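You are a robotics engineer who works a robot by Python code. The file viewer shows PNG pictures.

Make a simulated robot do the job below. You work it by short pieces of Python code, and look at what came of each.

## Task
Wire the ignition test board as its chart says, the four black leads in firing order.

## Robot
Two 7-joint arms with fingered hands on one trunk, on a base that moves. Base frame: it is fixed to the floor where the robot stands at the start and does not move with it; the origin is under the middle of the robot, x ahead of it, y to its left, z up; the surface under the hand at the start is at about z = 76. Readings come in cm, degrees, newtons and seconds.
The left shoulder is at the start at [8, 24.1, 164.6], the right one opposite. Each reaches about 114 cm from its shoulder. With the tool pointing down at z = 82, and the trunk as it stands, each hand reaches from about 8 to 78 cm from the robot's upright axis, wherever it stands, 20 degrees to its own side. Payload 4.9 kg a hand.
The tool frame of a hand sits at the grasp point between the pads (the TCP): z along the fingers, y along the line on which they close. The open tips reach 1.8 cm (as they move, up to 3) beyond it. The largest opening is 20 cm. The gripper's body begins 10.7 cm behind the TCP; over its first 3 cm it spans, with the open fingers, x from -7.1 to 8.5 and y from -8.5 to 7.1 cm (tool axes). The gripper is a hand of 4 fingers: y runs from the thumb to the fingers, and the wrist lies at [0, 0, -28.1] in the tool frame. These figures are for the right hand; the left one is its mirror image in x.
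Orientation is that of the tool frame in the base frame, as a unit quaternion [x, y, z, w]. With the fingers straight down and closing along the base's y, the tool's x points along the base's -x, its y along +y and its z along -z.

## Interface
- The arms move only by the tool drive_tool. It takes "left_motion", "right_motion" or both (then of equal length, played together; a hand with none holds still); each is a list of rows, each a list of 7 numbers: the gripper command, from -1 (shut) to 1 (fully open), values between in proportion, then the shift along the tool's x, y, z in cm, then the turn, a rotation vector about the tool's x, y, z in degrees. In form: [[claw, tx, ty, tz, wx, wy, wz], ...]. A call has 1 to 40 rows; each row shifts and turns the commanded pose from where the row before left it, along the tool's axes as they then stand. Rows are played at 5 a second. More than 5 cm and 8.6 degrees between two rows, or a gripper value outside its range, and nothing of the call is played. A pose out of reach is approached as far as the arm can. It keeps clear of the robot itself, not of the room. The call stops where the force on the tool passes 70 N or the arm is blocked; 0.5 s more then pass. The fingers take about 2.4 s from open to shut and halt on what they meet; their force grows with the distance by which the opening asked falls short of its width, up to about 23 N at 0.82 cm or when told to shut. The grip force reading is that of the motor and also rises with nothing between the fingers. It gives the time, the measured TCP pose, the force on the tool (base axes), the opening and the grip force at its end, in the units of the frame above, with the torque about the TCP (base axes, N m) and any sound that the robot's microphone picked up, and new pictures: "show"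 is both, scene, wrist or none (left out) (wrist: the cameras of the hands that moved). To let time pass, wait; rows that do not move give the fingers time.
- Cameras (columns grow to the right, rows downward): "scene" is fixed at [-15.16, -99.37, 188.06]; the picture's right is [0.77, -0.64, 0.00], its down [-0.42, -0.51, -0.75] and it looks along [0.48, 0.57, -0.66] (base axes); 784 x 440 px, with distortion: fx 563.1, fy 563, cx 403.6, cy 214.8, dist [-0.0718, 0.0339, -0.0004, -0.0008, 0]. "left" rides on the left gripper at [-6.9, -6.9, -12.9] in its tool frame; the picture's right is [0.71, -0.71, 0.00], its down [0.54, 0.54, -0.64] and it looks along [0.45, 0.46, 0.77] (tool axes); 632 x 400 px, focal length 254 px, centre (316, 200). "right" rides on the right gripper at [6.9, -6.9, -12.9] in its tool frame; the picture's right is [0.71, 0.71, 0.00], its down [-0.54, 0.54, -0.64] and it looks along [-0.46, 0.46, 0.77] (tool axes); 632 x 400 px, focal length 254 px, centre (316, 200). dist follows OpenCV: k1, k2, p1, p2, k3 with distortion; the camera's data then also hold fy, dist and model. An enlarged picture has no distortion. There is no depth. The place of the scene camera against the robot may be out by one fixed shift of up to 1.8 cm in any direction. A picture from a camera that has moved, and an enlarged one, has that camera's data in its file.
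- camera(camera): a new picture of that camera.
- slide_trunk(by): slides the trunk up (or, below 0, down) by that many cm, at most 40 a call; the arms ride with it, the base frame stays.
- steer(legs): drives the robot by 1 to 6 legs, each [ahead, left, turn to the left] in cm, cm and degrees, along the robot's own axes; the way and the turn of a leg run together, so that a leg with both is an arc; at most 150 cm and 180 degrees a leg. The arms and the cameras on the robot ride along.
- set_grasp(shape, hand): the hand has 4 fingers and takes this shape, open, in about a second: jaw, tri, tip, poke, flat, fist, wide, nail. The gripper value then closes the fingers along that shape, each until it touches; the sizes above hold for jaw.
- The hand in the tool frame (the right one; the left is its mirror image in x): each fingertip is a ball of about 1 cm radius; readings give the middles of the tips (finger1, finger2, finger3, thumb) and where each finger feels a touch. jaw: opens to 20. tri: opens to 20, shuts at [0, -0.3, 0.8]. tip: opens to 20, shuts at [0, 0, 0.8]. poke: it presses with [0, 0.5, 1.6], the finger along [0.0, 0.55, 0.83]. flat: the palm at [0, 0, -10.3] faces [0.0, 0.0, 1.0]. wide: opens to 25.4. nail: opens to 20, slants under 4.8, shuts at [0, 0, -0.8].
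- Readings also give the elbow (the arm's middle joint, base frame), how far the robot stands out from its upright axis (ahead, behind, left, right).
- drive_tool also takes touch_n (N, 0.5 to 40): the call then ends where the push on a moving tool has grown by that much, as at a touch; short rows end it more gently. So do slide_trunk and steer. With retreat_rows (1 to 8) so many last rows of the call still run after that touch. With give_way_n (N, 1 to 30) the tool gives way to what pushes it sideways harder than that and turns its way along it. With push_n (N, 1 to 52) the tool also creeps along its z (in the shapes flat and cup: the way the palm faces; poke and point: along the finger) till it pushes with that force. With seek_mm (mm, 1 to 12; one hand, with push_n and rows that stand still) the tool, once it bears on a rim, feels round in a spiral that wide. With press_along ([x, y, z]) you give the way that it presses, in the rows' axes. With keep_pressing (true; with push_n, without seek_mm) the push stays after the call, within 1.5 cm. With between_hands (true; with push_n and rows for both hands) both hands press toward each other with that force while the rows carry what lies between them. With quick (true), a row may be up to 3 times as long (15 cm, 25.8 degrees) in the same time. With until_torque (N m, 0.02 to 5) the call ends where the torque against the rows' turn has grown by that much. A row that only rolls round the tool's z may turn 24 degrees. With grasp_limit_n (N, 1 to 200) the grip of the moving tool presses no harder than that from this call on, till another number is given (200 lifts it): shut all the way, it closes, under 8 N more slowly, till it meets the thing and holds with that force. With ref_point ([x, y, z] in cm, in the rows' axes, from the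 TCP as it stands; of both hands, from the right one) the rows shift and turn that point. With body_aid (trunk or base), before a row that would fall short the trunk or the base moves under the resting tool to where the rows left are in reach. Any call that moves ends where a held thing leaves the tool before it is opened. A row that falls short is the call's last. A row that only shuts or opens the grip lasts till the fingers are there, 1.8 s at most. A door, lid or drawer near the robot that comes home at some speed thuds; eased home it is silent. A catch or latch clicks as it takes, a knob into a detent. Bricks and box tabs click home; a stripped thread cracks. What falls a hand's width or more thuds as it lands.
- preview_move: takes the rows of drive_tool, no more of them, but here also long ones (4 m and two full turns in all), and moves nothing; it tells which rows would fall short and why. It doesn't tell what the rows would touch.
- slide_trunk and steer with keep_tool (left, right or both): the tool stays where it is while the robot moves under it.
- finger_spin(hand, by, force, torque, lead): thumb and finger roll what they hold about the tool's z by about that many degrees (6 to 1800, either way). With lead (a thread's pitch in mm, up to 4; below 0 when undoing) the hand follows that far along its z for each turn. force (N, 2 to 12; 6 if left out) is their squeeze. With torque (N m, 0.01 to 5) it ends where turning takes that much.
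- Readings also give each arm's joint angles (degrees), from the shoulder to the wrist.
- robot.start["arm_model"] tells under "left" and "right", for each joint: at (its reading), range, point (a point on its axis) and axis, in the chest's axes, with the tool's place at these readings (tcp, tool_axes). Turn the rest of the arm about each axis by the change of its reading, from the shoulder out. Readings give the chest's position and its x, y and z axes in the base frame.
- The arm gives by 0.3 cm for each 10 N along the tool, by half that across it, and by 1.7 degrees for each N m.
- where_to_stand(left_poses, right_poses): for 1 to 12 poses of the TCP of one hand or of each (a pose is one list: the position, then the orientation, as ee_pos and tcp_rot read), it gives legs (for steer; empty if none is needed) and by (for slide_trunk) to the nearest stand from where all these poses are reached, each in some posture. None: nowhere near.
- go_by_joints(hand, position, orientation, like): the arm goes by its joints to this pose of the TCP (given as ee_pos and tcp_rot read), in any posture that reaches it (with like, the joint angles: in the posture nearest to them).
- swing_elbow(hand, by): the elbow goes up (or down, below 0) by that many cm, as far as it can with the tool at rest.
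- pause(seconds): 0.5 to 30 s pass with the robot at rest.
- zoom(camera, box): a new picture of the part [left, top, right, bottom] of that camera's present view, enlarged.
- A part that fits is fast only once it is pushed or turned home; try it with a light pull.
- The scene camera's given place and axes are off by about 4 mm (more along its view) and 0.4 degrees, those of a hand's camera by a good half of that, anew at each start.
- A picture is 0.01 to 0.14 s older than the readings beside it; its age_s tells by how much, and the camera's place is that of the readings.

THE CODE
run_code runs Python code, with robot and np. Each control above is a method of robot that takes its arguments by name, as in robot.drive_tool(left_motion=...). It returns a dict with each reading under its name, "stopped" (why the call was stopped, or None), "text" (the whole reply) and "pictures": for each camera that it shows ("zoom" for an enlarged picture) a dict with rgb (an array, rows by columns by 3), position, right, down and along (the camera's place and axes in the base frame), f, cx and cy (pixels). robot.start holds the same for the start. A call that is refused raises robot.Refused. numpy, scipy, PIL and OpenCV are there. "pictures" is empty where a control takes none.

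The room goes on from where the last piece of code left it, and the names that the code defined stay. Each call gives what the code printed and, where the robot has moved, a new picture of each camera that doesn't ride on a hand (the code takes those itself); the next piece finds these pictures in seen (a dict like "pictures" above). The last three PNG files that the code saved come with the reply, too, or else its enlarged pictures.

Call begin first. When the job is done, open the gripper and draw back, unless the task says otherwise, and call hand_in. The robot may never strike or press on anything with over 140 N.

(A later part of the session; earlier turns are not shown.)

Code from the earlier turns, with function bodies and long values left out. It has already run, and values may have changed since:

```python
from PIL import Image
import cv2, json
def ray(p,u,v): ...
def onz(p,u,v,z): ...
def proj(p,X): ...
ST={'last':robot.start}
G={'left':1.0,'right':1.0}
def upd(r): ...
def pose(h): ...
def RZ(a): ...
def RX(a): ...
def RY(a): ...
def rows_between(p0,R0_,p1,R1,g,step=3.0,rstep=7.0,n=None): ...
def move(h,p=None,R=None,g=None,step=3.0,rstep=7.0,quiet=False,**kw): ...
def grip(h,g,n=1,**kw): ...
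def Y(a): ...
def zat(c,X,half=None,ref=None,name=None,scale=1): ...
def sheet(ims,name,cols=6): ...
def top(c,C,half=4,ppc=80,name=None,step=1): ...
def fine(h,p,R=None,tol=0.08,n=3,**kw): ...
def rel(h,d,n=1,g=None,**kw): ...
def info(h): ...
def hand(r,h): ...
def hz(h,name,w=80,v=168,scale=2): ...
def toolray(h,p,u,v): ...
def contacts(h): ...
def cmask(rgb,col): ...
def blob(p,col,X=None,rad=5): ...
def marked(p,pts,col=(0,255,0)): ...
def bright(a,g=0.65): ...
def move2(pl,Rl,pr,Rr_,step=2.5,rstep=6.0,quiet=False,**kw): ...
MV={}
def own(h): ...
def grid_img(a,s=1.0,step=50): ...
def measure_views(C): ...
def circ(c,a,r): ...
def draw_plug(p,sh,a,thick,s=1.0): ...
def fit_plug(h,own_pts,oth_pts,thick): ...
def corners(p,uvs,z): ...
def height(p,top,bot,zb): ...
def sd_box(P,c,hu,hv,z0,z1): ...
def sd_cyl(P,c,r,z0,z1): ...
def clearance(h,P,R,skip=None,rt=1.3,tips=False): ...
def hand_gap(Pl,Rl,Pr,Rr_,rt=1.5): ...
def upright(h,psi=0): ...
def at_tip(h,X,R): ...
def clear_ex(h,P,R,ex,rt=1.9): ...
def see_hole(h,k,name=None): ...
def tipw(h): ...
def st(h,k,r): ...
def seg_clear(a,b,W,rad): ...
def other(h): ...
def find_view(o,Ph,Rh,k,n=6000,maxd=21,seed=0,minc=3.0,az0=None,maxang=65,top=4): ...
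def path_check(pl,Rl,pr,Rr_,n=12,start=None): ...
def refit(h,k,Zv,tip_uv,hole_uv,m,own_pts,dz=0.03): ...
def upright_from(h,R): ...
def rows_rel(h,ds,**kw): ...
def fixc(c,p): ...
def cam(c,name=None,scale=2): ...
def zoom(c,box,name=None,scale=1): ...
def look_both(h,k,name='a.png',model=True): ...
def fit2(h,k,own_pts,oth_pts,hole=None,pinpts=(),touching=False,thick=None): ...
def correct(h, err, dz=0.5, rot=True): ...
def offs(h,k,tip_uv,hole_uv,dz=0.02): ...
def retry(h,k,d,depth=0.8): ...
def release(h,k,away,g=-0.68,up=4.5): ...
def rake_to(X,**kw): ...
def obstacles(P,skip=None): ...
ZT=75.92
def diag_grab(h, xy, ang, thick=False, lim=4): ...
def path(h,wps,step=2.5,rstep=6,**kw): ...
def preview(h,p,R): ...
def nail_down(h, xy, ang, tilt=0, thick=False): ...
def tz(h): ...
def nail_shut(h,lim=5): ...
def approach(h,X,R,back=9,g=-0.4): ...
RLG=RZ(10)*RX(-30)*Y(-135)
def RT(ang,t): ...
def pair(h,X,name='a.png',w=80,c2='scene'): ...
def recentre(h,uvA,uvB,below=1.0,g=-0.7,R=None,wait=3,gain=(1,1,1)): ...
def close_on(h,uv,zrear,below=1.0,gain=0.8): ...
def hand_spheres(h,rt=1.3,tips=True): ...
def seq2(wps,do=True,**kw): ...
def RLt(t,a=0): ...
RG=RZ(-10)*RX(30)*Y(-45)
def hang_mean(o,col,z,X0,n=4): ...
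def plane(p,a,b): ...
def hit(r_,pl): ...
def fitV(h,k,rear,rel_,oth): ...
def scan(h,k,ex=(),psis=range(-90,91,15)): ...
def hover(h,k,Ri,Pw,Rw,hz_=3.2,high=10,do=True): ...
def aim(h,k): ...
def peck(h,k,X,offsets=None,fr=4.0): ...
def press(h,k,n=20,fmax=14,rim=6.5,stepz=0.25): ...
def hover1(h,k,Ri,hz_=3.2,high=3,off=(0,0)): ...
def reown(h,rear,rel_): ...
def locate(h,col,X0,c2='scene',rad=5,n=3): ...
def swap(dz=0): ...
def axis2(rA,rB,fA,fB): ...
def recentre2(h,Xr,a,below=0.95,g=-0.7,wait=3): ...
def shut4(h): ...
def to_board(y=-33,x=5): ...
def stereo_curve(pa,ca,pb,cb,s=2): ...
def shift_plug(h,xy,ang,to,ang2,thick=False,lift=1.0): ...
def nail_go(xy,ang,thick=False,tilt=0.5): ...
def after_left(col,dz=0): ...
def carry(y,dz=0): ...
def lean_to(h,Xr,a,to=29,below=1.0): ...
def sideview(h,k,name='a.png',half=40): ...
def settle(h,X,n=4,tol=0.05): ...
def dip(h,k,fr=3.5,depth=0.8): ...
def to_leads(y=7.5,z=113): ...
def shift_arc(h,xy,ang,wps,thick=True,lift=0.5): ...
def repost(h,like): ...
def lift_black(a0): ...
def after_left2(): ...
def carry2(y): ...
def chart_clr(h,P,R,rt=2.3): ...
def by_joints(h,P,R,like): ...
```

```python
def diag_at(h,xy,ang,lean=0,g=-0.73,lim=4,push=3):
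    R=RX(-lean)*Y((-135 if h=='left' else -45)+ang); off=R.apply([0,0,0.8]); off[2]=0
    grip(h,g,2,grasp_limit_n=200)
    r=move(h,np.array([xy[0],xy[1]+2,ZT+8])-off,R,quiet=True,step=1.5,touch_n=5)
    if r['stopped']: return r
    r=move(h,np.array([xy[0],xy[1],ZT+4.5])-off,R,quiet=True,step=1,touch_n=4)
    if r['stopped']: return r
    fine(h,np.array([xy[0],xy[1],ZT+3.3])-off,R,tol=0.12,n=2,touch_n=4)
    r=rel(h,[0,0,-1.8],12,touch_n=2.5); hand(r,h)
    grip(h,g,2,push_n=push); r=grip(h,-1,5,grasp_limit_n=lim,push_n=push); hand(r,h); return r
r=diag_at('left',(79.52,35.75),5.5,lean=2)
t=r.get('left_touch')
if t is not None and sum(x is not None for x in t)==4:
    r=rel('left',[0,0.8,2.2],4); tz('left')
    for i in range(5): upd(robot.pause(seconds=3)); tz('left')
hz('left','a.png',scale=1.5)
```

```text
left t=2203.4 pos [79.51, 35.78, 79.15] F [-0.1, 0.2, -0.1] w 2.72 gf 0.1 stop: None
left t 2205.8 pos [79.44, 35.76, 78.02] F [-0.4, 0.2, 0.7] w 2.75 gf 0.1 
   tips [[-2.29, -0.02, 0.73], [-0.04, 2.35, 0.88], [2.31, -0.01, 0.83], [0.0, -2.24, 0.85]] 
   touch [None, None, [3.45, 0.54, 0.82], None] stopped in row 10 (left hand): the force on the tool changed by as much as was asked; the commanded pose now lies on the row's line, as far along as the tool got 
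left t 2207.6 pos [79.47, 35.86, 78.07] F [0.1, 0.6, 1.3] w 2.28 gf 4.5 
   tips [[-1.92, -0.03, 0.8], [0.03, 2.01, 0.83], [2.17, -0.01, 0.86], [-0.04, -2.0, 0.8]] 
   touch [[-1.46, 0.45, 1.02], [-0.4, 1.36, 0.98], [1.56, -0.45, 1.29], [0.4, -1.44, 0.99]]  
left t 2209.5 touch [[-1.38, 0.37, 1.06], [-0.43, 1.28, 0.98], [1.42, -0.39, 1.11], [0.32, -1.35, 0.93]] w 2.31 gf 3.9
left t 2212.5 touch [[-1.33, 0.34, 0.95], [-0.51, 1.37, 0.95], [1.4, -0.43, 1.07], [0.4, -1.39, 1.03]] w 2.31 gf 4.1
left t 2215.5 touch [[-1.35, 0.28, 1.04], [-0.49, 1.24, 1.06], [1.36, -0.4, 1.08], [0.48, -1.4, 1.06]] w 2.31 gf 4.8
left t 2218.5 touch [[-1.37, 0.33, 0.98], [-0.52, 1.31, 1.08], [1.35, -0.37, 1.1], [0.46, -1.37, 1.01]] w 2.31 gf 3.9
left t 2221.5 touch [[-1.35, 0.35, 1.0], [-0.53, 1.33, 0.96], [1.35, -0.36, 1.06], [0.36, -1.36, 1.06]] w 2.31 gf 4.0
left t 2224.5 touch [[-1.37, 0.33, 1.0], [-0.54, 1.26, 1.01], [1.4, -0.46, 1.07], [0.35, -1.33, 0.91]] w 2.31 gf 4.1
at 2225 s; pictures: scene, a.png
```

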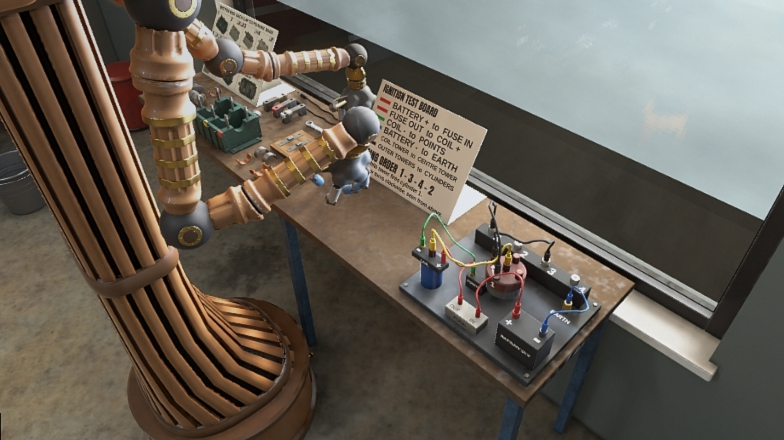

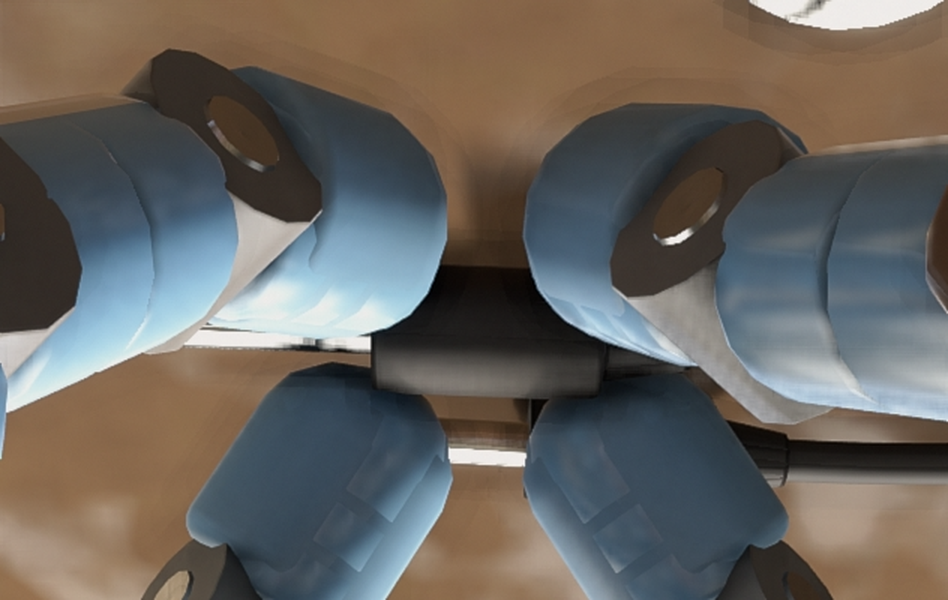

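```python
def RD(t,a=5): return RZ(a)*RX(-t)*Y(-135)
print(robot.preview_move(left_motion=rows_between(*pose('left'),np.array([78.5,60,111]),RD(70),-1,4,8))['text'][:200])
r=path('left',[([79,39.5,86],RD(16)),([78.7,44,95],RD(40))],step=1.4,rstep=4); tz('left'); print(pose('left')[0])
upd(robot.pause(seconds=2)); tz('left')
seenS=cam('scene'); zat('scene',[78,58,84],half=70,ref=seenS,name='a.png',scale=1.3); hz('left','b.png',scale=1)
```

```text
every row is in reach
left fingertips at the last pose, as now bent (base frame): [[77.3, 58.8, 111.9], [80.1, 59.0, 111.9], [80.1, 60.0, 109.2], [77.2, 59.7, 109.3]]
left t 2227.7 touch [[-1.44, 0.3, 1.05], [-0.36, 1.33, 0.98], [1.34, -0.39, 1.17], [0.43, -1.36, 1.03]] w 2.2 gf 3.9
[78.61 44.11 94.87]
left t 2229.7 touch [[-1.44, 0.37, 0.98], [-0.39, 1.3, 1.01], [1.35, -0.35, 1.12], [0.42, -1.39, 1.02]] w 2.2 gf 4.1
at 2230 s; pictures: scene, a.png, b.png
```

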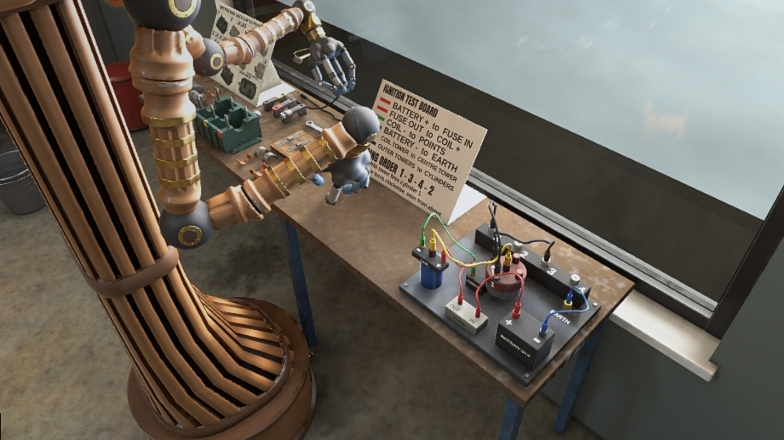

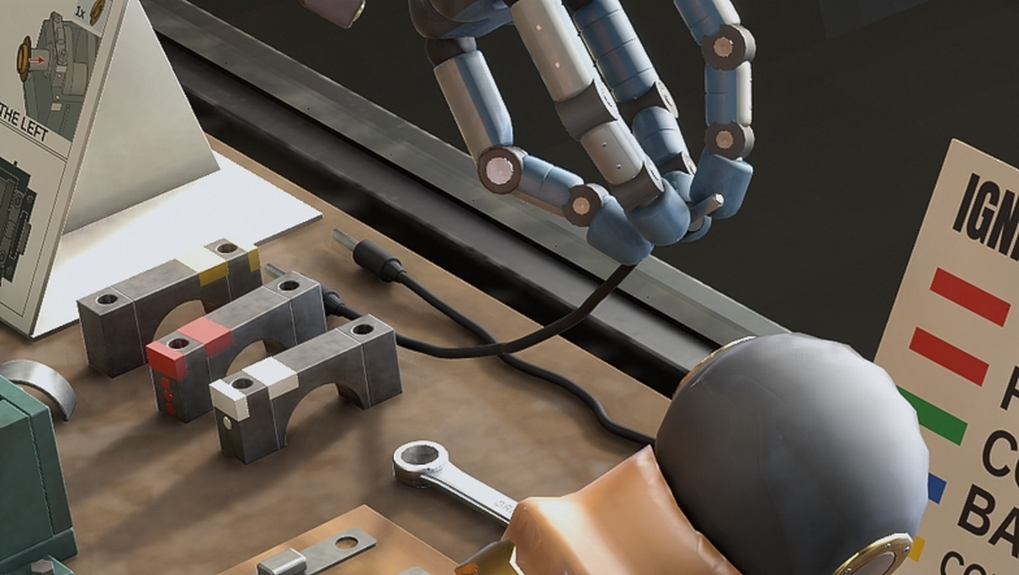

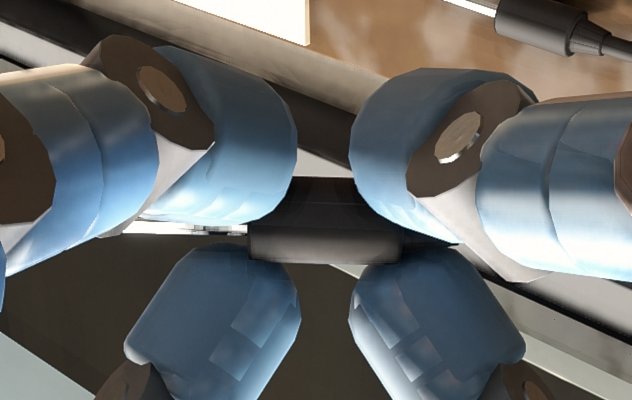

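```python
r=path('left',[([78.7,48,103],RD(62)),([78.7,52,111],RD(78))],step=1.2,rstep=3); tz('left'); print(pose('left')[0], r['stopped'])
if not r['stopped']:
    for i in range(3): r=upd(robot.slide_trunk(by=4.6)); tz('left')
    upd(robot.pause(seconds=2)); tz('left'); info('left')
seenS=cam('scene'); zat('scene',[78,55,88],half=80,ref=seenS,name='a.png',scale=1.3); hz('left','b.png',scale=1)
```

```text
left t 2233.9 touch [[-1.39, 0.35, 1.0], [-0.37, 1.52, 1.03], [1.48, -0.44, 1.06], [0.42, -1.33, 0.99]] w 2.27 gf 4.2
[ 78.66  51.95 110.95] None
left t 2235.1 touch [[-1.47, 0.48, 0.98], [-0.39, 1.42, 1.0], [1.4, -0.34, 1.03], [0.4, -1.41, 1.04]] w 2.27 gf 3.9
left t 2236.3 touch [[-1.36, 0.45, 1.05], [-0.43, 1.42, 0.99], [1.41, -0.34, 0.99], [0.4, -1.39, 1.02]] w 2.25 gf 3.8
left t 2237.5 touch [[-1.36, 0.44, 1.0], [-0.44, 1.44, 0.96], [1.43, -0.45, 0.99], [0.4, -1.45, 1.05]] w 2.22 gf 3.8
left t 2239.5 touch [[-1.39, 0.4, 0.92], [-0.38, 1.39, 0.95], [1.37, -0.39, 1.02], [0.38, -1.42, 1.0]] w 2.22 gf 3.8
left [78.79, 51.98, 124.7] [25.1, 35.7, 6.2, 55.3, 73.5, -114.6, -50.1] elbow [40.08, 58.74, 134.28]
at 2240 s; pictures: scene, a.png, b.png
```

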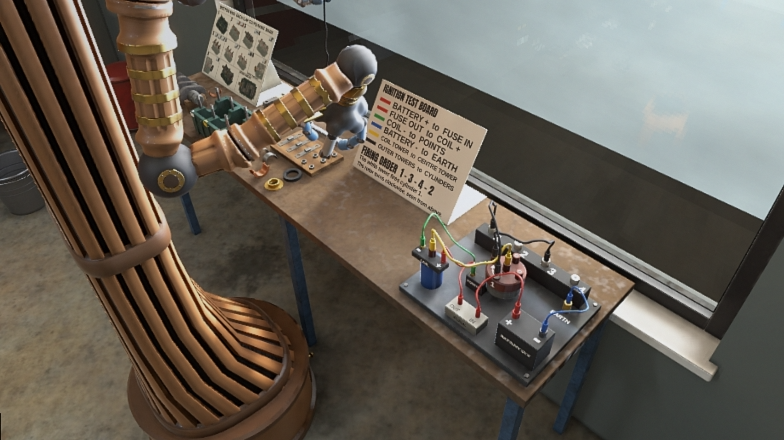

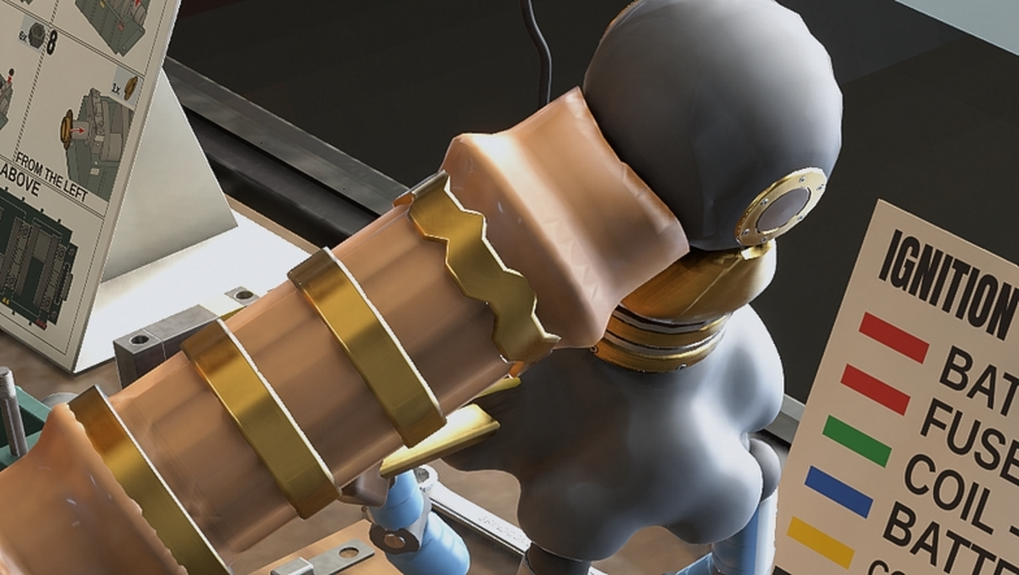

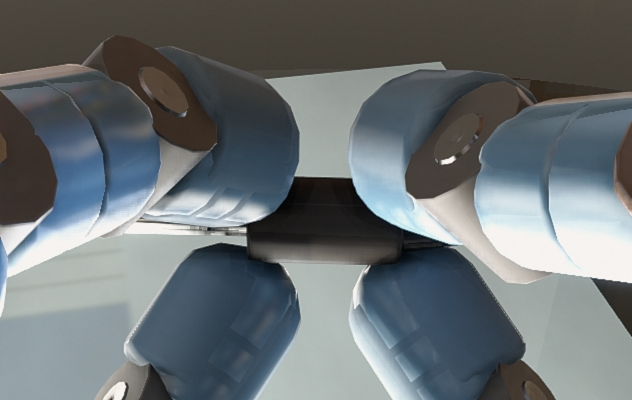

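```python
move('right',[42,-22,111],RX(35)*Y(-45),quiet=True)
r=path('left',[([72,49,125],RD(77)),([60,40,125],RD(75,10))],step=1.5,rstep=3); tz('left'); print(pose('left')[0],r['stopped'])
r=path('left',[([58,26,124],RD(74,10))],step=1.5,rstep=3); tz('left')
b=ST['last']['robot x, y, heading']
r=upd(robot.steer(legs=[[1.0,-7.0,0],[0,-7.0,0]])); print(r['robot x, y, heading'],r['stopped']); tz('left'); info('left')
upd(robot.pause(seconds=10)); tz('left')
seenS=cam('scene'); X=pose('left')[0]+[0,1,-38]; print(X); B=zat('scene',X,half=90,ref=seenS,name='a.png')
```

```text
left t 2246.2 touch [[-1.44, 0.38, 0.99], [-0.4, 1.36, 1.04], [1.39, -0.37, 0.99], [0.46, -1.45, 1.06]] w 2.21 gf 3.3
[ 59.94  40.24 125.13] None
left t 2248.8 touch [[-1.36, 0.4, 1.01], [-0.44, 1.35, 0.98], [1.49, -0.42, 1.03], [0.29, -1.41, 0.97]] w 2.24 gf 4.1
[6.55, 7.85, -0.0] None
left t 2251.1 touch [[-1.41, 0.45, 1.06], [-0.43, 1.37, 0.99], [1.29, -0.49, 0.96], [0.42, -1.38, 1.07]] w 2.2 gf 3.8
left [59.05, 11.54, 124.02] [27.9, -6.4, -16.6, 113.5, 73.1, -95.9, -28.8] elbow [14.19, 30.36, 123.27]
left t 2261.2 touch [[-1.33, 0.41, 0.97], [-0.41, 1.41, 0.97], [1.41, -0.36, 1.0], [0.41, -1.37, 1.0]] w 2.25 gf 4.0
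[59.   13.16 86.02]
at 2261 s; pictures: scene, a.png
```

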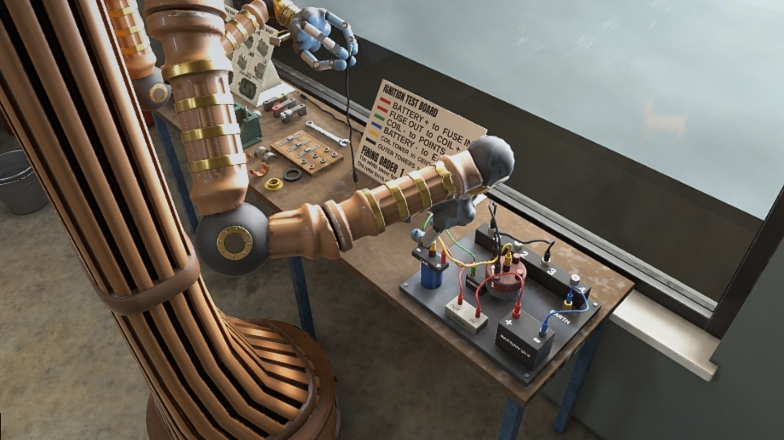

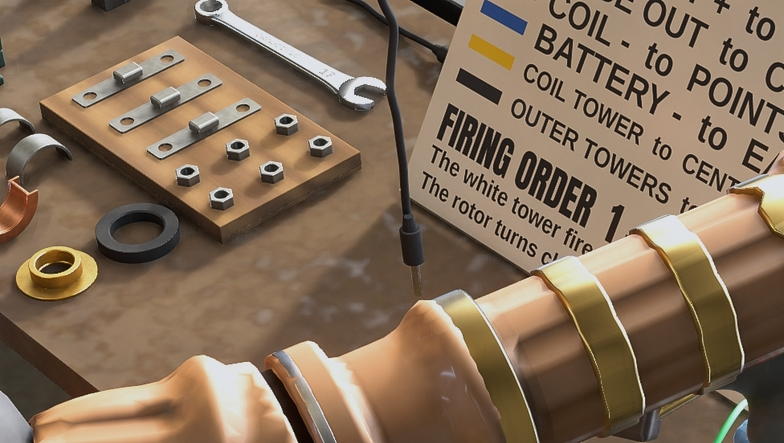

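```python
upd(robot.pause(seconds=14)); tz('left')
Bs=[]
for i in range(3):
    Bs.append(zat('scene',X,ref=seenS)); upd(robot.pause(seconds=0.5))
def crop2(p,X):
    a=p['rgb']; u,v=proj(p,X); u0=int(min(max(u-158,0),a.shape[1]-316)); v0=int(min(max(v-100,0),a.shape[0]-200)); a=cv2.resize(a[v0:v0+200,u0:u0+316],None,fx=2,fy=2,interpolation=cv2.INTER_CUBIC)
    B=dict(p); B.update(f=p['f']*2,cx=(p['cx']-u0)*2,cy=(p['cy']-v0)*2,rgb=a); B.pop('fy',None); return B
Bs=[crop2(p,X) for p in Bs]
sheet([grid_img(p['rgb']) for p in Bs[:2]],'b.png',2)
Image.fromarray(np.mean([p['rgb'] for p in Bs],0).astype(np.uint8)).save('a.png')
```

```text
left t 2277.3 touch [[-1.42, 0.37, 0.96], [-0.48, 1.39, 0.97], [1.41, -0.37, 0.97], [0.43, -1.3, 1.03]] w 2.25 gf 4.2
at 2279 s; pictures: scene, b.png, a.png
```

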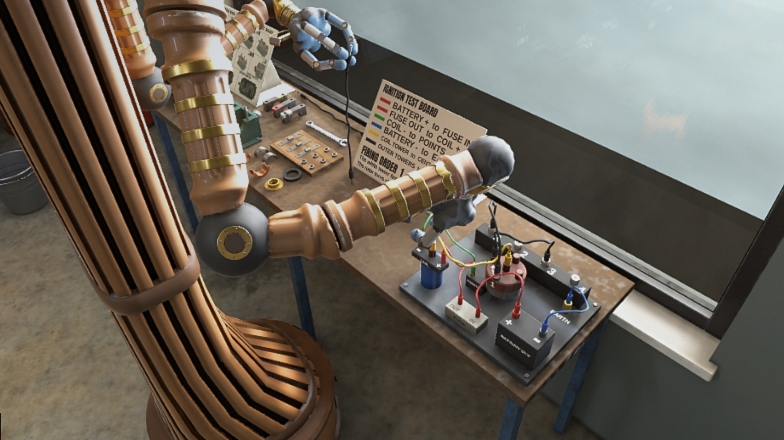

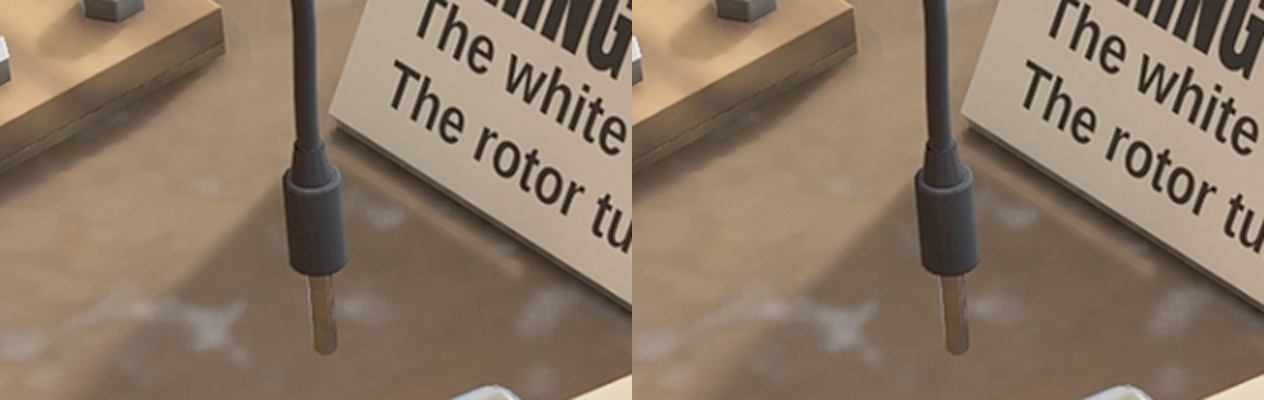

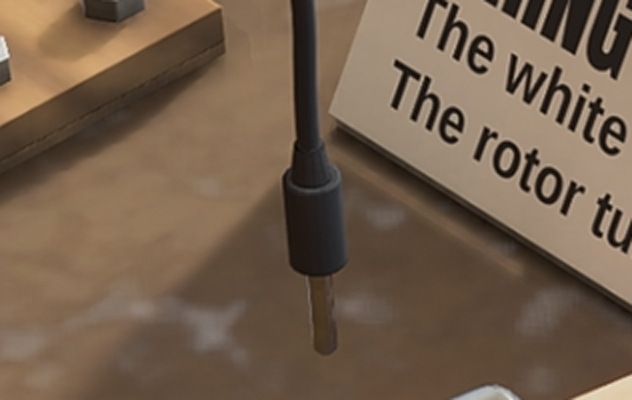

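```python
B=Bs[-1]; X=onz(B,316,222,85.6); print(X)
G['right']=-0.35
move('right',[52,-6,100],RG,quiet=True,grasp_limit_n=200)
approach('right',X,RG,g=-0.35); upd(robot.pause(seconds=1)); pair('right',X); Bnow=MV['pair'][1]
```

```text
[58.77 12.96 85.6 ]
left t 2286.9 touch [[-1.41, 0.42, 1.02], [-0.42, 1.37, 1.0], [1.39, -0.4, 1.03], [0.4, -1.42, 0.99]] w 2.24 gf 3.4
at 2287 s; pictures: scene, a.png
```

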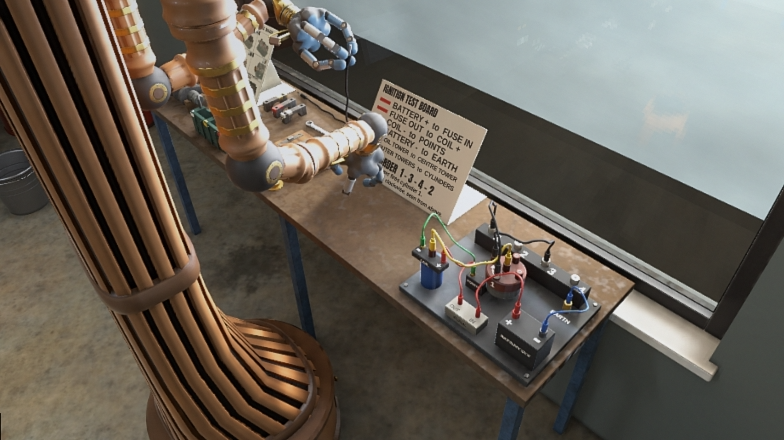

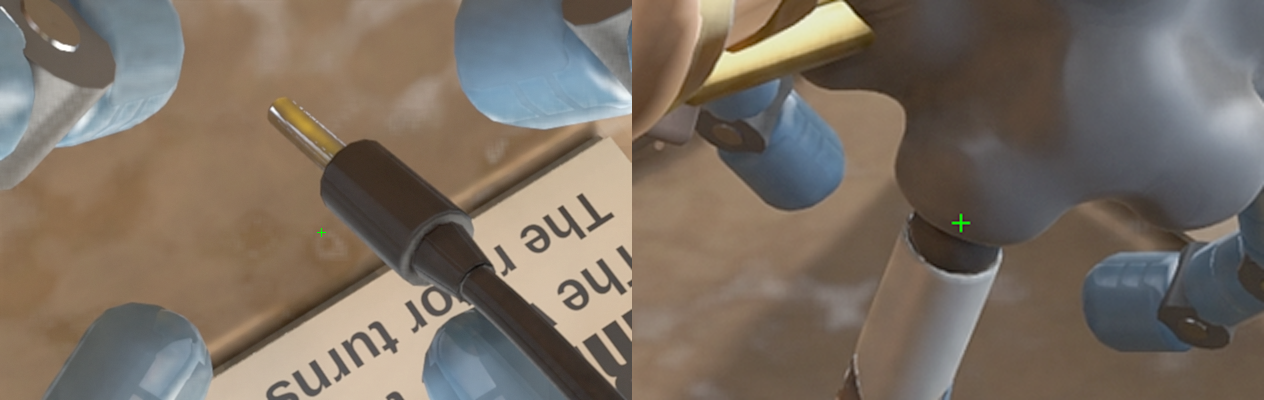

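```python
MV['pair']=(MV['pair'][0],B)
Xr,a=axis2((436,246),(632+312,180),(279,108),(632+325,349))
print(np.degrees(np.arccos(pose('right')[1].inv().apply(a)[2])))
recentre2('right',Xr,a,below=1.0,g=-0.64); pair('right',X)
```

```text
rear [59.28 13.74 86.26] front [59.19 13.72 80.87] len 5.40 axis [-0.02 -0.   -1.  ] res [0.03 0.03] [0.03 0.03]
30.607000510665316
move [ 0.78  1.7  -0.31]
left t 2289.0 touch [[-1.42, 0.39, 1.01], [-0.36, 1.43, 1.02], [1.38, -0.36, 1.04], [0.42, -1.38, 0.96]] w 2.24 gf 3.1
at 2289 s; pictures: scene, a.png
```

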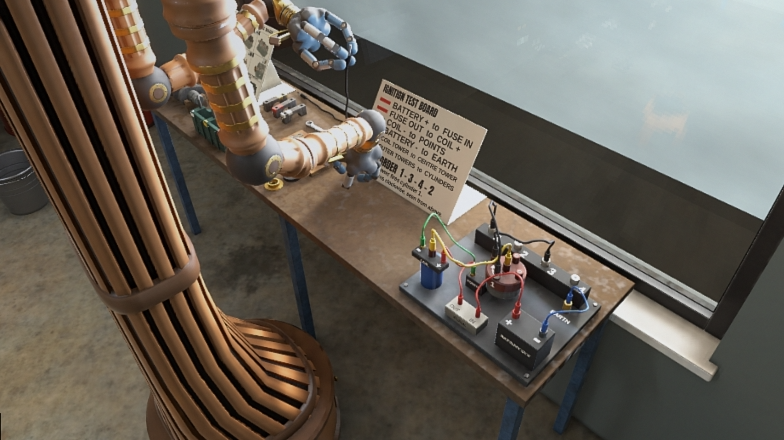

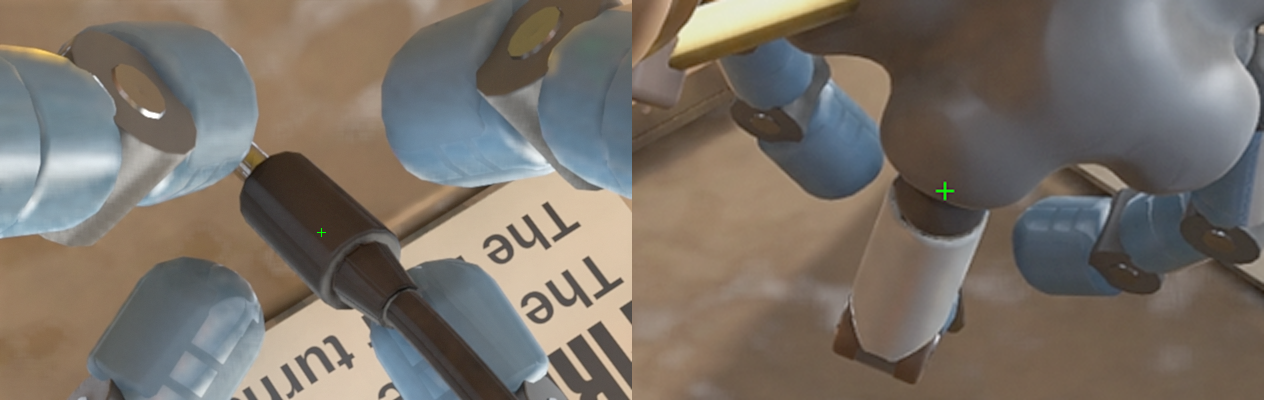

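```python
def RRt(t,a=0): return RZ(a)*RX(t)*Y(-45)
def after_right():
    for pl,Rl,pr,Rr_ in [([59,19,124],RD(75,10),[59,8,98],RRt(38)),([59,24,122],RD(75,10),[59,4,112],RRt(48)),([59,22,118],RD(70,10),[60,4,120],RRt(50))]:
        print(path_check(pl,Rl,pr,Rr_)); r=move2(pl,Rl,pr,Rr_,quiet=True,step=2); tz('left'); tz('right')
        if r['stopped']: break
    grip('left',-0.4,4,grasp_limit_n=200)
    move('left',[56,30,114],RLt(50),quiet=True)
    move('right',[61,1,127],RY(10)*RRt(50),step=1,rstep=2,quiet=True)
    G['left']=-0.3; move('left',[56,24,108],RLG,quiet=True)
    upd(robot.pause(seconds=28)); tz('right'); info('left'); info('right')
    MV['pl']=cam('left'); MV['pr']=cam('right')
    sheet([grid_img(MV['pl']['rgb']),grid_img(MV['pr']['rgb'])],'a.png',2)
ok=close_on('right',(360,268),Xr[2],below=1.0); print(ok)
if ok:
    r=grip('right',-1,5,grasp_limit_n=20); hand(r,'right'); hz('right','b.png',scale=1)
    after_right()
```

```text
move [0.07 0.05 0.07]
right t 2292.4 pos [59.44, 13.59, 85.8] F [0.8, -0.3, 0.2] w 1.19 gf 11.9 
   tips [[1.56, -0.01, 0.8], [0.03, 1.69, 0.68], [-1.41, -0.01, 0.78], [-0.03, -1.43, 0.78]] 
   touch [[0.94, 0.12, 0.57], [0.04, 0.85, 0.55], [-0.73, -0.06, 0.98], [0.05, -0.71, 0.83]]  
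True
right t 2293.5 pos [59.44, 13.58, 85.79] F [-0.8, 0.2, 0.1] w 1.23 gf 19.7 
   tips [[1.46, 0.01, 0.76], [0.07, 1.52, 0.61], [-1.41, -0.01, 0.78], [-0.06, -1.37, 0.72]] 
   touch [[0.88, 0.09, 0.61], [0.03, 0.9, 0.62], [-0.75, -0.03, 0.98], [-0.01, -0.7, 0.82]]  
{'gap': 11.5, 'left': (27.5, 'chart'), 'right': (8.6, 'table'), 'maxd': np.float64(37.3)}
left t 2296.1 touch [[-1.44, 0.35, 1.11], [-0.54, 1.39, 0.89], [1.41, -0.46, 1.02], [0.37, -1.4, 0.99]] w 2.32 gf 3.0
right t 2296.1 touch [[0.92, 0.09, 0.53], [0.13, 0.84, 0.55], [-0.66, 0.03, 0.81], [-0.02, -0.72, 0.85]] w 1.24 gf 19.9
{'gap': 16.2, 'left': (26.3, 'chart'), 'right': (17.5, 'chart'), 'maxd': np.float64(27.5)}
left t 2298.3 touch [[-1.37, 0.38, 0.98], [-0.59, 1.42, 1.05], [1.5, -0.39, 0.92], [0.34, -1.3, 1.04]] w 2.15 gf 2.9
right t 2298.3 touch [[0.84, 0.04, 0.57], [0.05, 0.93, 0.6], [-0.71, 0.05, 0.86], [0.0, -0.7, 0.88]] w 1.24 gf 19.9
{'gap': 13.4, 'left': (24.2, 'chart'), 'right': (23.7, 'chart'), 'maxd': np.float64(21.4)}
left t 2299.5 touch [[-1.45, 0.42, 1.09], [-0.47, 1.42, 1.12], [1.33, -0.39, 1.04], [0.44, -1.33, 0.95]] w 2.15 gf 3.2
right t 2299.5 touch [[0.88, 0.0, 0.53], [0.03, 0.91, 0.6], [-0.69, -0.01, 0.92], [0.01, -0.72, 0.84]] w 1.24 gf 19.7
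right t 2339.4 touch [[0.9, 0.16, 0.62], [0.02, 0.91, 0.6], [-0.75, 0.03, 0.9], [-0.02, -0.7, 0.86]] w 1.22 gf 20.3
left [56.18, 24.02, 107.9] [-82.4, -30.5, 65.5, 114.9, 52.1, -82.4, -8.9] elbow [15.37, 53.66, 129.01]
right [61.03, 0.89, 127.02] [28.0, 12.7, -26.1, 112.1, 65.0, -115.6, -8.8] elbow [27.2, -20.57, 125.56]
at 2339 s; pictures: scene, b.png, a.png
```

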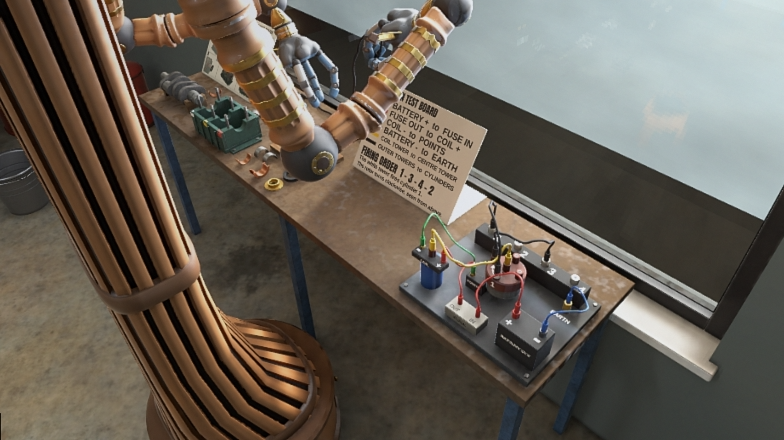

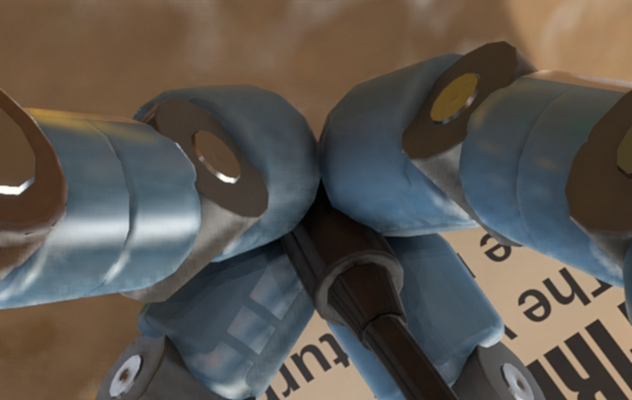

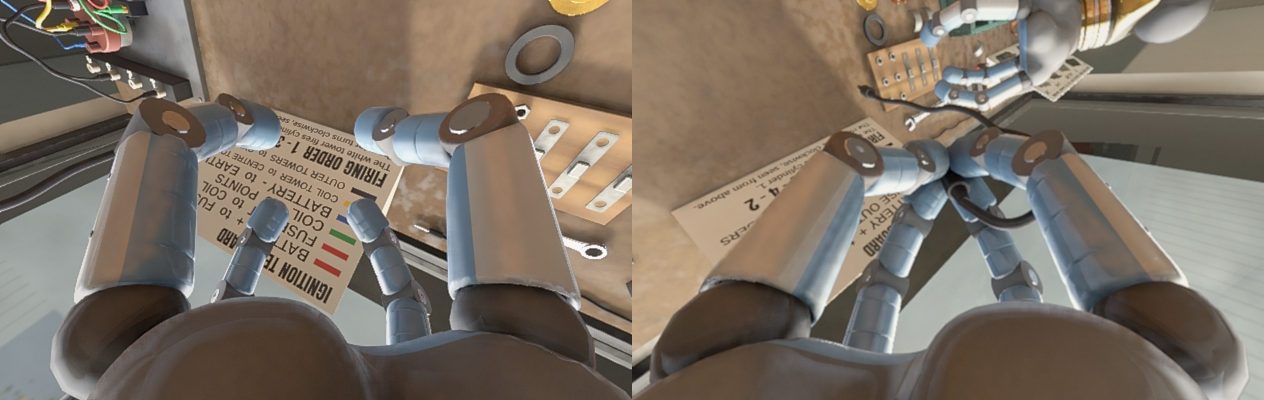

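```python
o,d=ray(MV['pr'],236,92); o1,d1=ray(MV['pl'],2,208); _,d2=ray(MV['pl'],108,154); n=np.cross(d1,d2); X1=o+((o1-o)@n)/(d@n)*d
X=onz(MV['pr'],236,92,104.5); print(X1,X)
move('left',[54,30,103],RLG,quiet=True)
repost('left',[15,0,-10,105,35,-90,-35])
RLG3=RZ(5)*RX(-24)*Y(-135)
approach('left',X,RLG3,g=-0.3); upd(robot.pause(seconds=1.5)); pair('left',X,c2='right'); info('left')
```

```text
[ 58.02   9.2  107.56] [ 58.52  11.11 104.5 ]
None
left [54.04, 29.91, 102.86] [16.8, -8.6, 1.0, 109.4, 31.1, -103.3, -46.2] elbow [11.92, 31.47, 123.44]
right t 2351.7 touch [[0.82, 0.13, 0.65], [0.09, 0.91, 0.55], [-0.67, 0.05, 0.91], [-0.04, -0.69, 0.8]] w 1.18 gf 19.8
left [58.46, 12.25, 105.07] [3.1, -2.0, -13.9, 107.8, 22.6, -98.1, -24.5] elbow [16.98, 31.3, 123.54]
at 2352 s; pictures: scene, a.png
```

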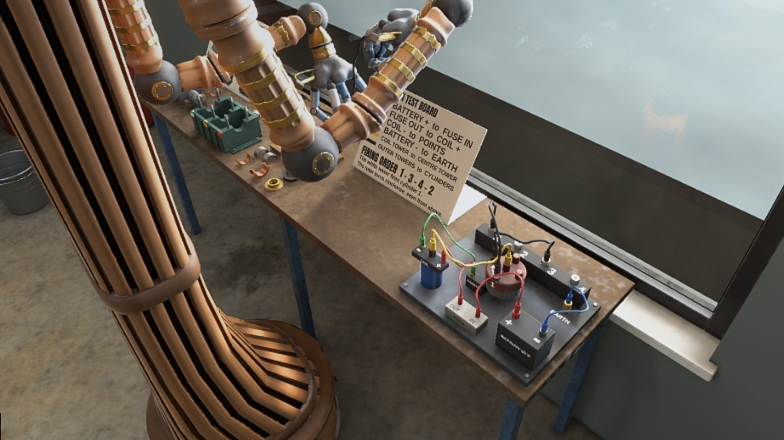

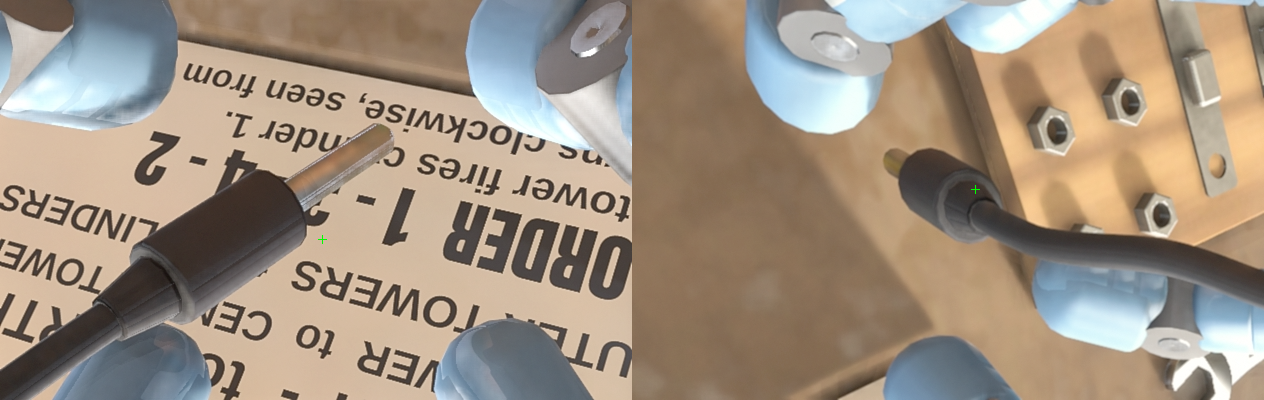

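```python
Xr,a=axis2((163,284),(970,205),(386,136),(892,160))
print(np.degrees(np.arccos(pose('left')[1].inv().apply(a)[2])))
lean_to('left',Xr,a,to=29); grip('left',-0.64,4); pair('left',Xr,c2='right'); print(hand_gap(*pose('left'),*pose('right')))
```

```text
rear [ 58.4   10.26 106.75] front [ 57.94  11.92 101.5 ] len 5.53 axis [-0.08  0.3  -0.95] res [0.05 0.05] [0.08 0.08]
41.83982867640797
right t 2355.3 touch [[0.96, 0.01, 0.62], [0.11, 0.87, 0.54], [-0.72, 0.0, 0.91], [0.05, -0.73, 0.75]] w 1.18 gf 19.8
6.481724205611394
at 2355 s; pictures: scene, a.png
```

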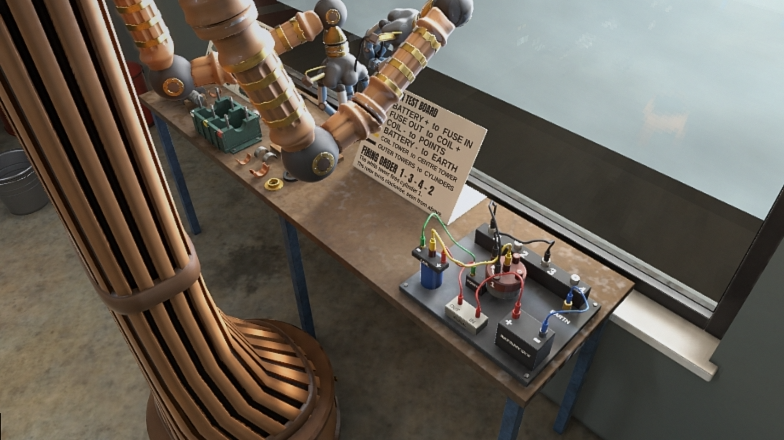

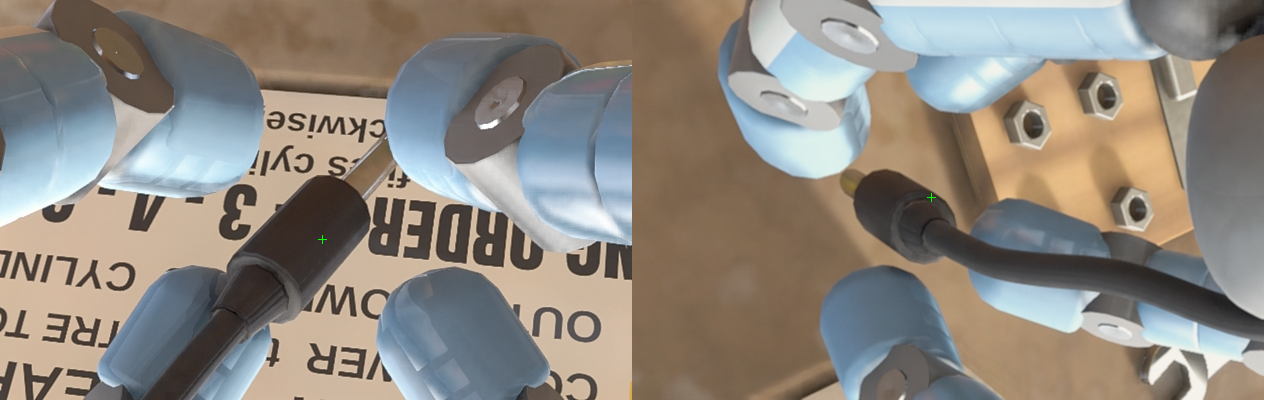

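```python
Xr2,a2=axis2((263,288),(923,226),(337,208),(884,200))
recentre2('left',Xr2,a,below=1.0,g=-0.64,wait=4); pair('left',Xr,c2='right')
```

```text
rear [ 58.84   9.64 106.67] front [ 58.6   10.42 104.22] len 2.58 axis [-0.09  0.3  -0.95] res [0.12 0.12] [0.17 0.17]
move [ 0.34 -0.55 -0.07]
right t 2359.1 touch [[0.85, 0.03, 0.6], [-0.04, 0.88, 0.64], [-0.74, 0.05, 0.86], [-0.01, -0.59, 0.85]] w 1.18 gf 20.1
at 2359 s; pictures: scene, a.png
```

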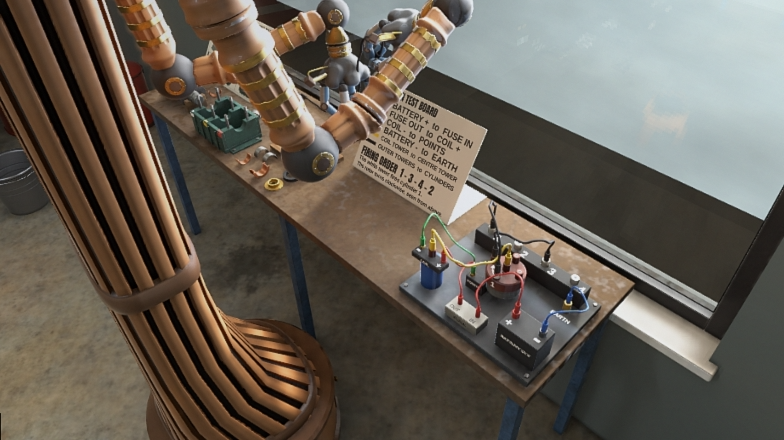

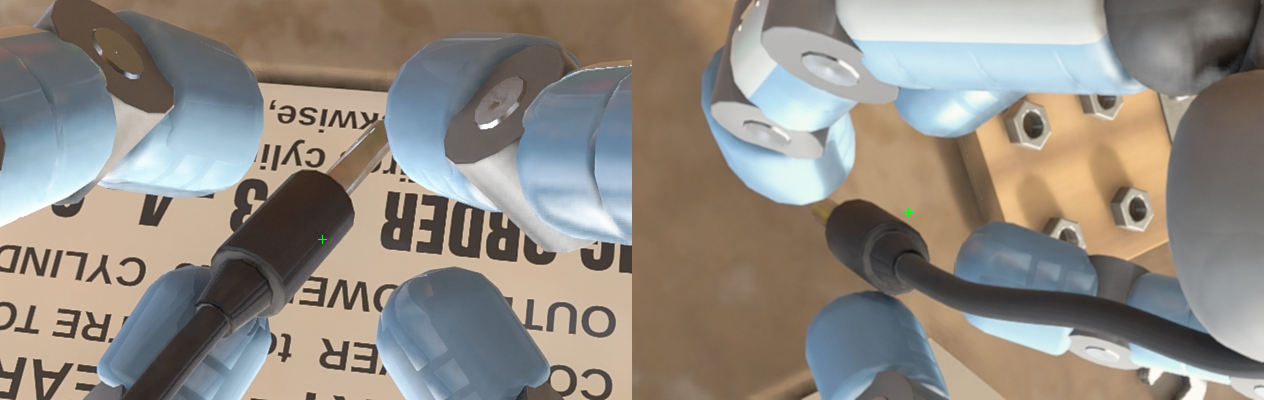

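```python
P,R=pose('left'); R2=RX(-7)*R
move('left',Xr+[0.1,-0.15,-0.03]+a*1.0-R2.apply([0,0,0.7]),R2,step=0.5,rstep=2,quiet=True); grip('left',-0.64,10); pair('left',Xr,c2='right')
print(np.degrees(np.arccos(pose('left')[1].inv().apply(a)[2])))
```

```text
right t 2362.4 touch [[0.86, 0.11, 0.7], [0.01, 0.98, 0.59], [-0.7, 0.11, 0.9], [0.06, -0.62, 0.77]] w 1.17 gf 19.7
35.64179357130608
at 2362 s; pictures: scene, a.png
```

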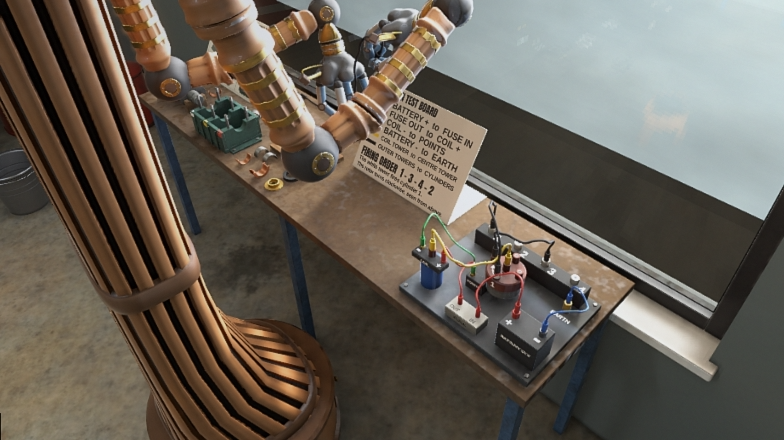

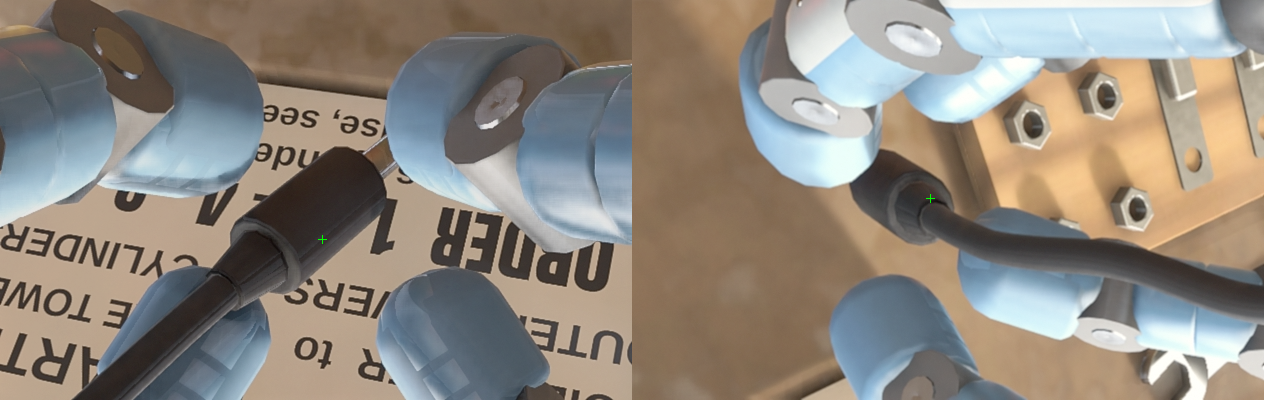

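```python
Xr2,a2=axis2((266,254),(919,208),(352,180),(880,182))
recentre2('left',Xr2,a,below=1.0,g=-0.66,wait=4); upd(robot.pause(seconds=4)); pair('left',Xr,c2='right')
```

```text
rear [ 58.44   9.71 106.53] front [ 58.16  10.45 104.12] len 2.54 axis [-0.11  0.29 -0.95] res [0.03 0.03] [0.05 0.05]
move [-0.07 -0.45 -0.24]
right t 2368.0 touch [[0.92, 0.13, 0.63], [-0.03, 0.87, 0.61], [-0.75, 0.06, 0.94], [-0.02, -0.54, 0.8]] w 1.17 gf 19.4
at 2368 s; pictures: scene, a.png
```

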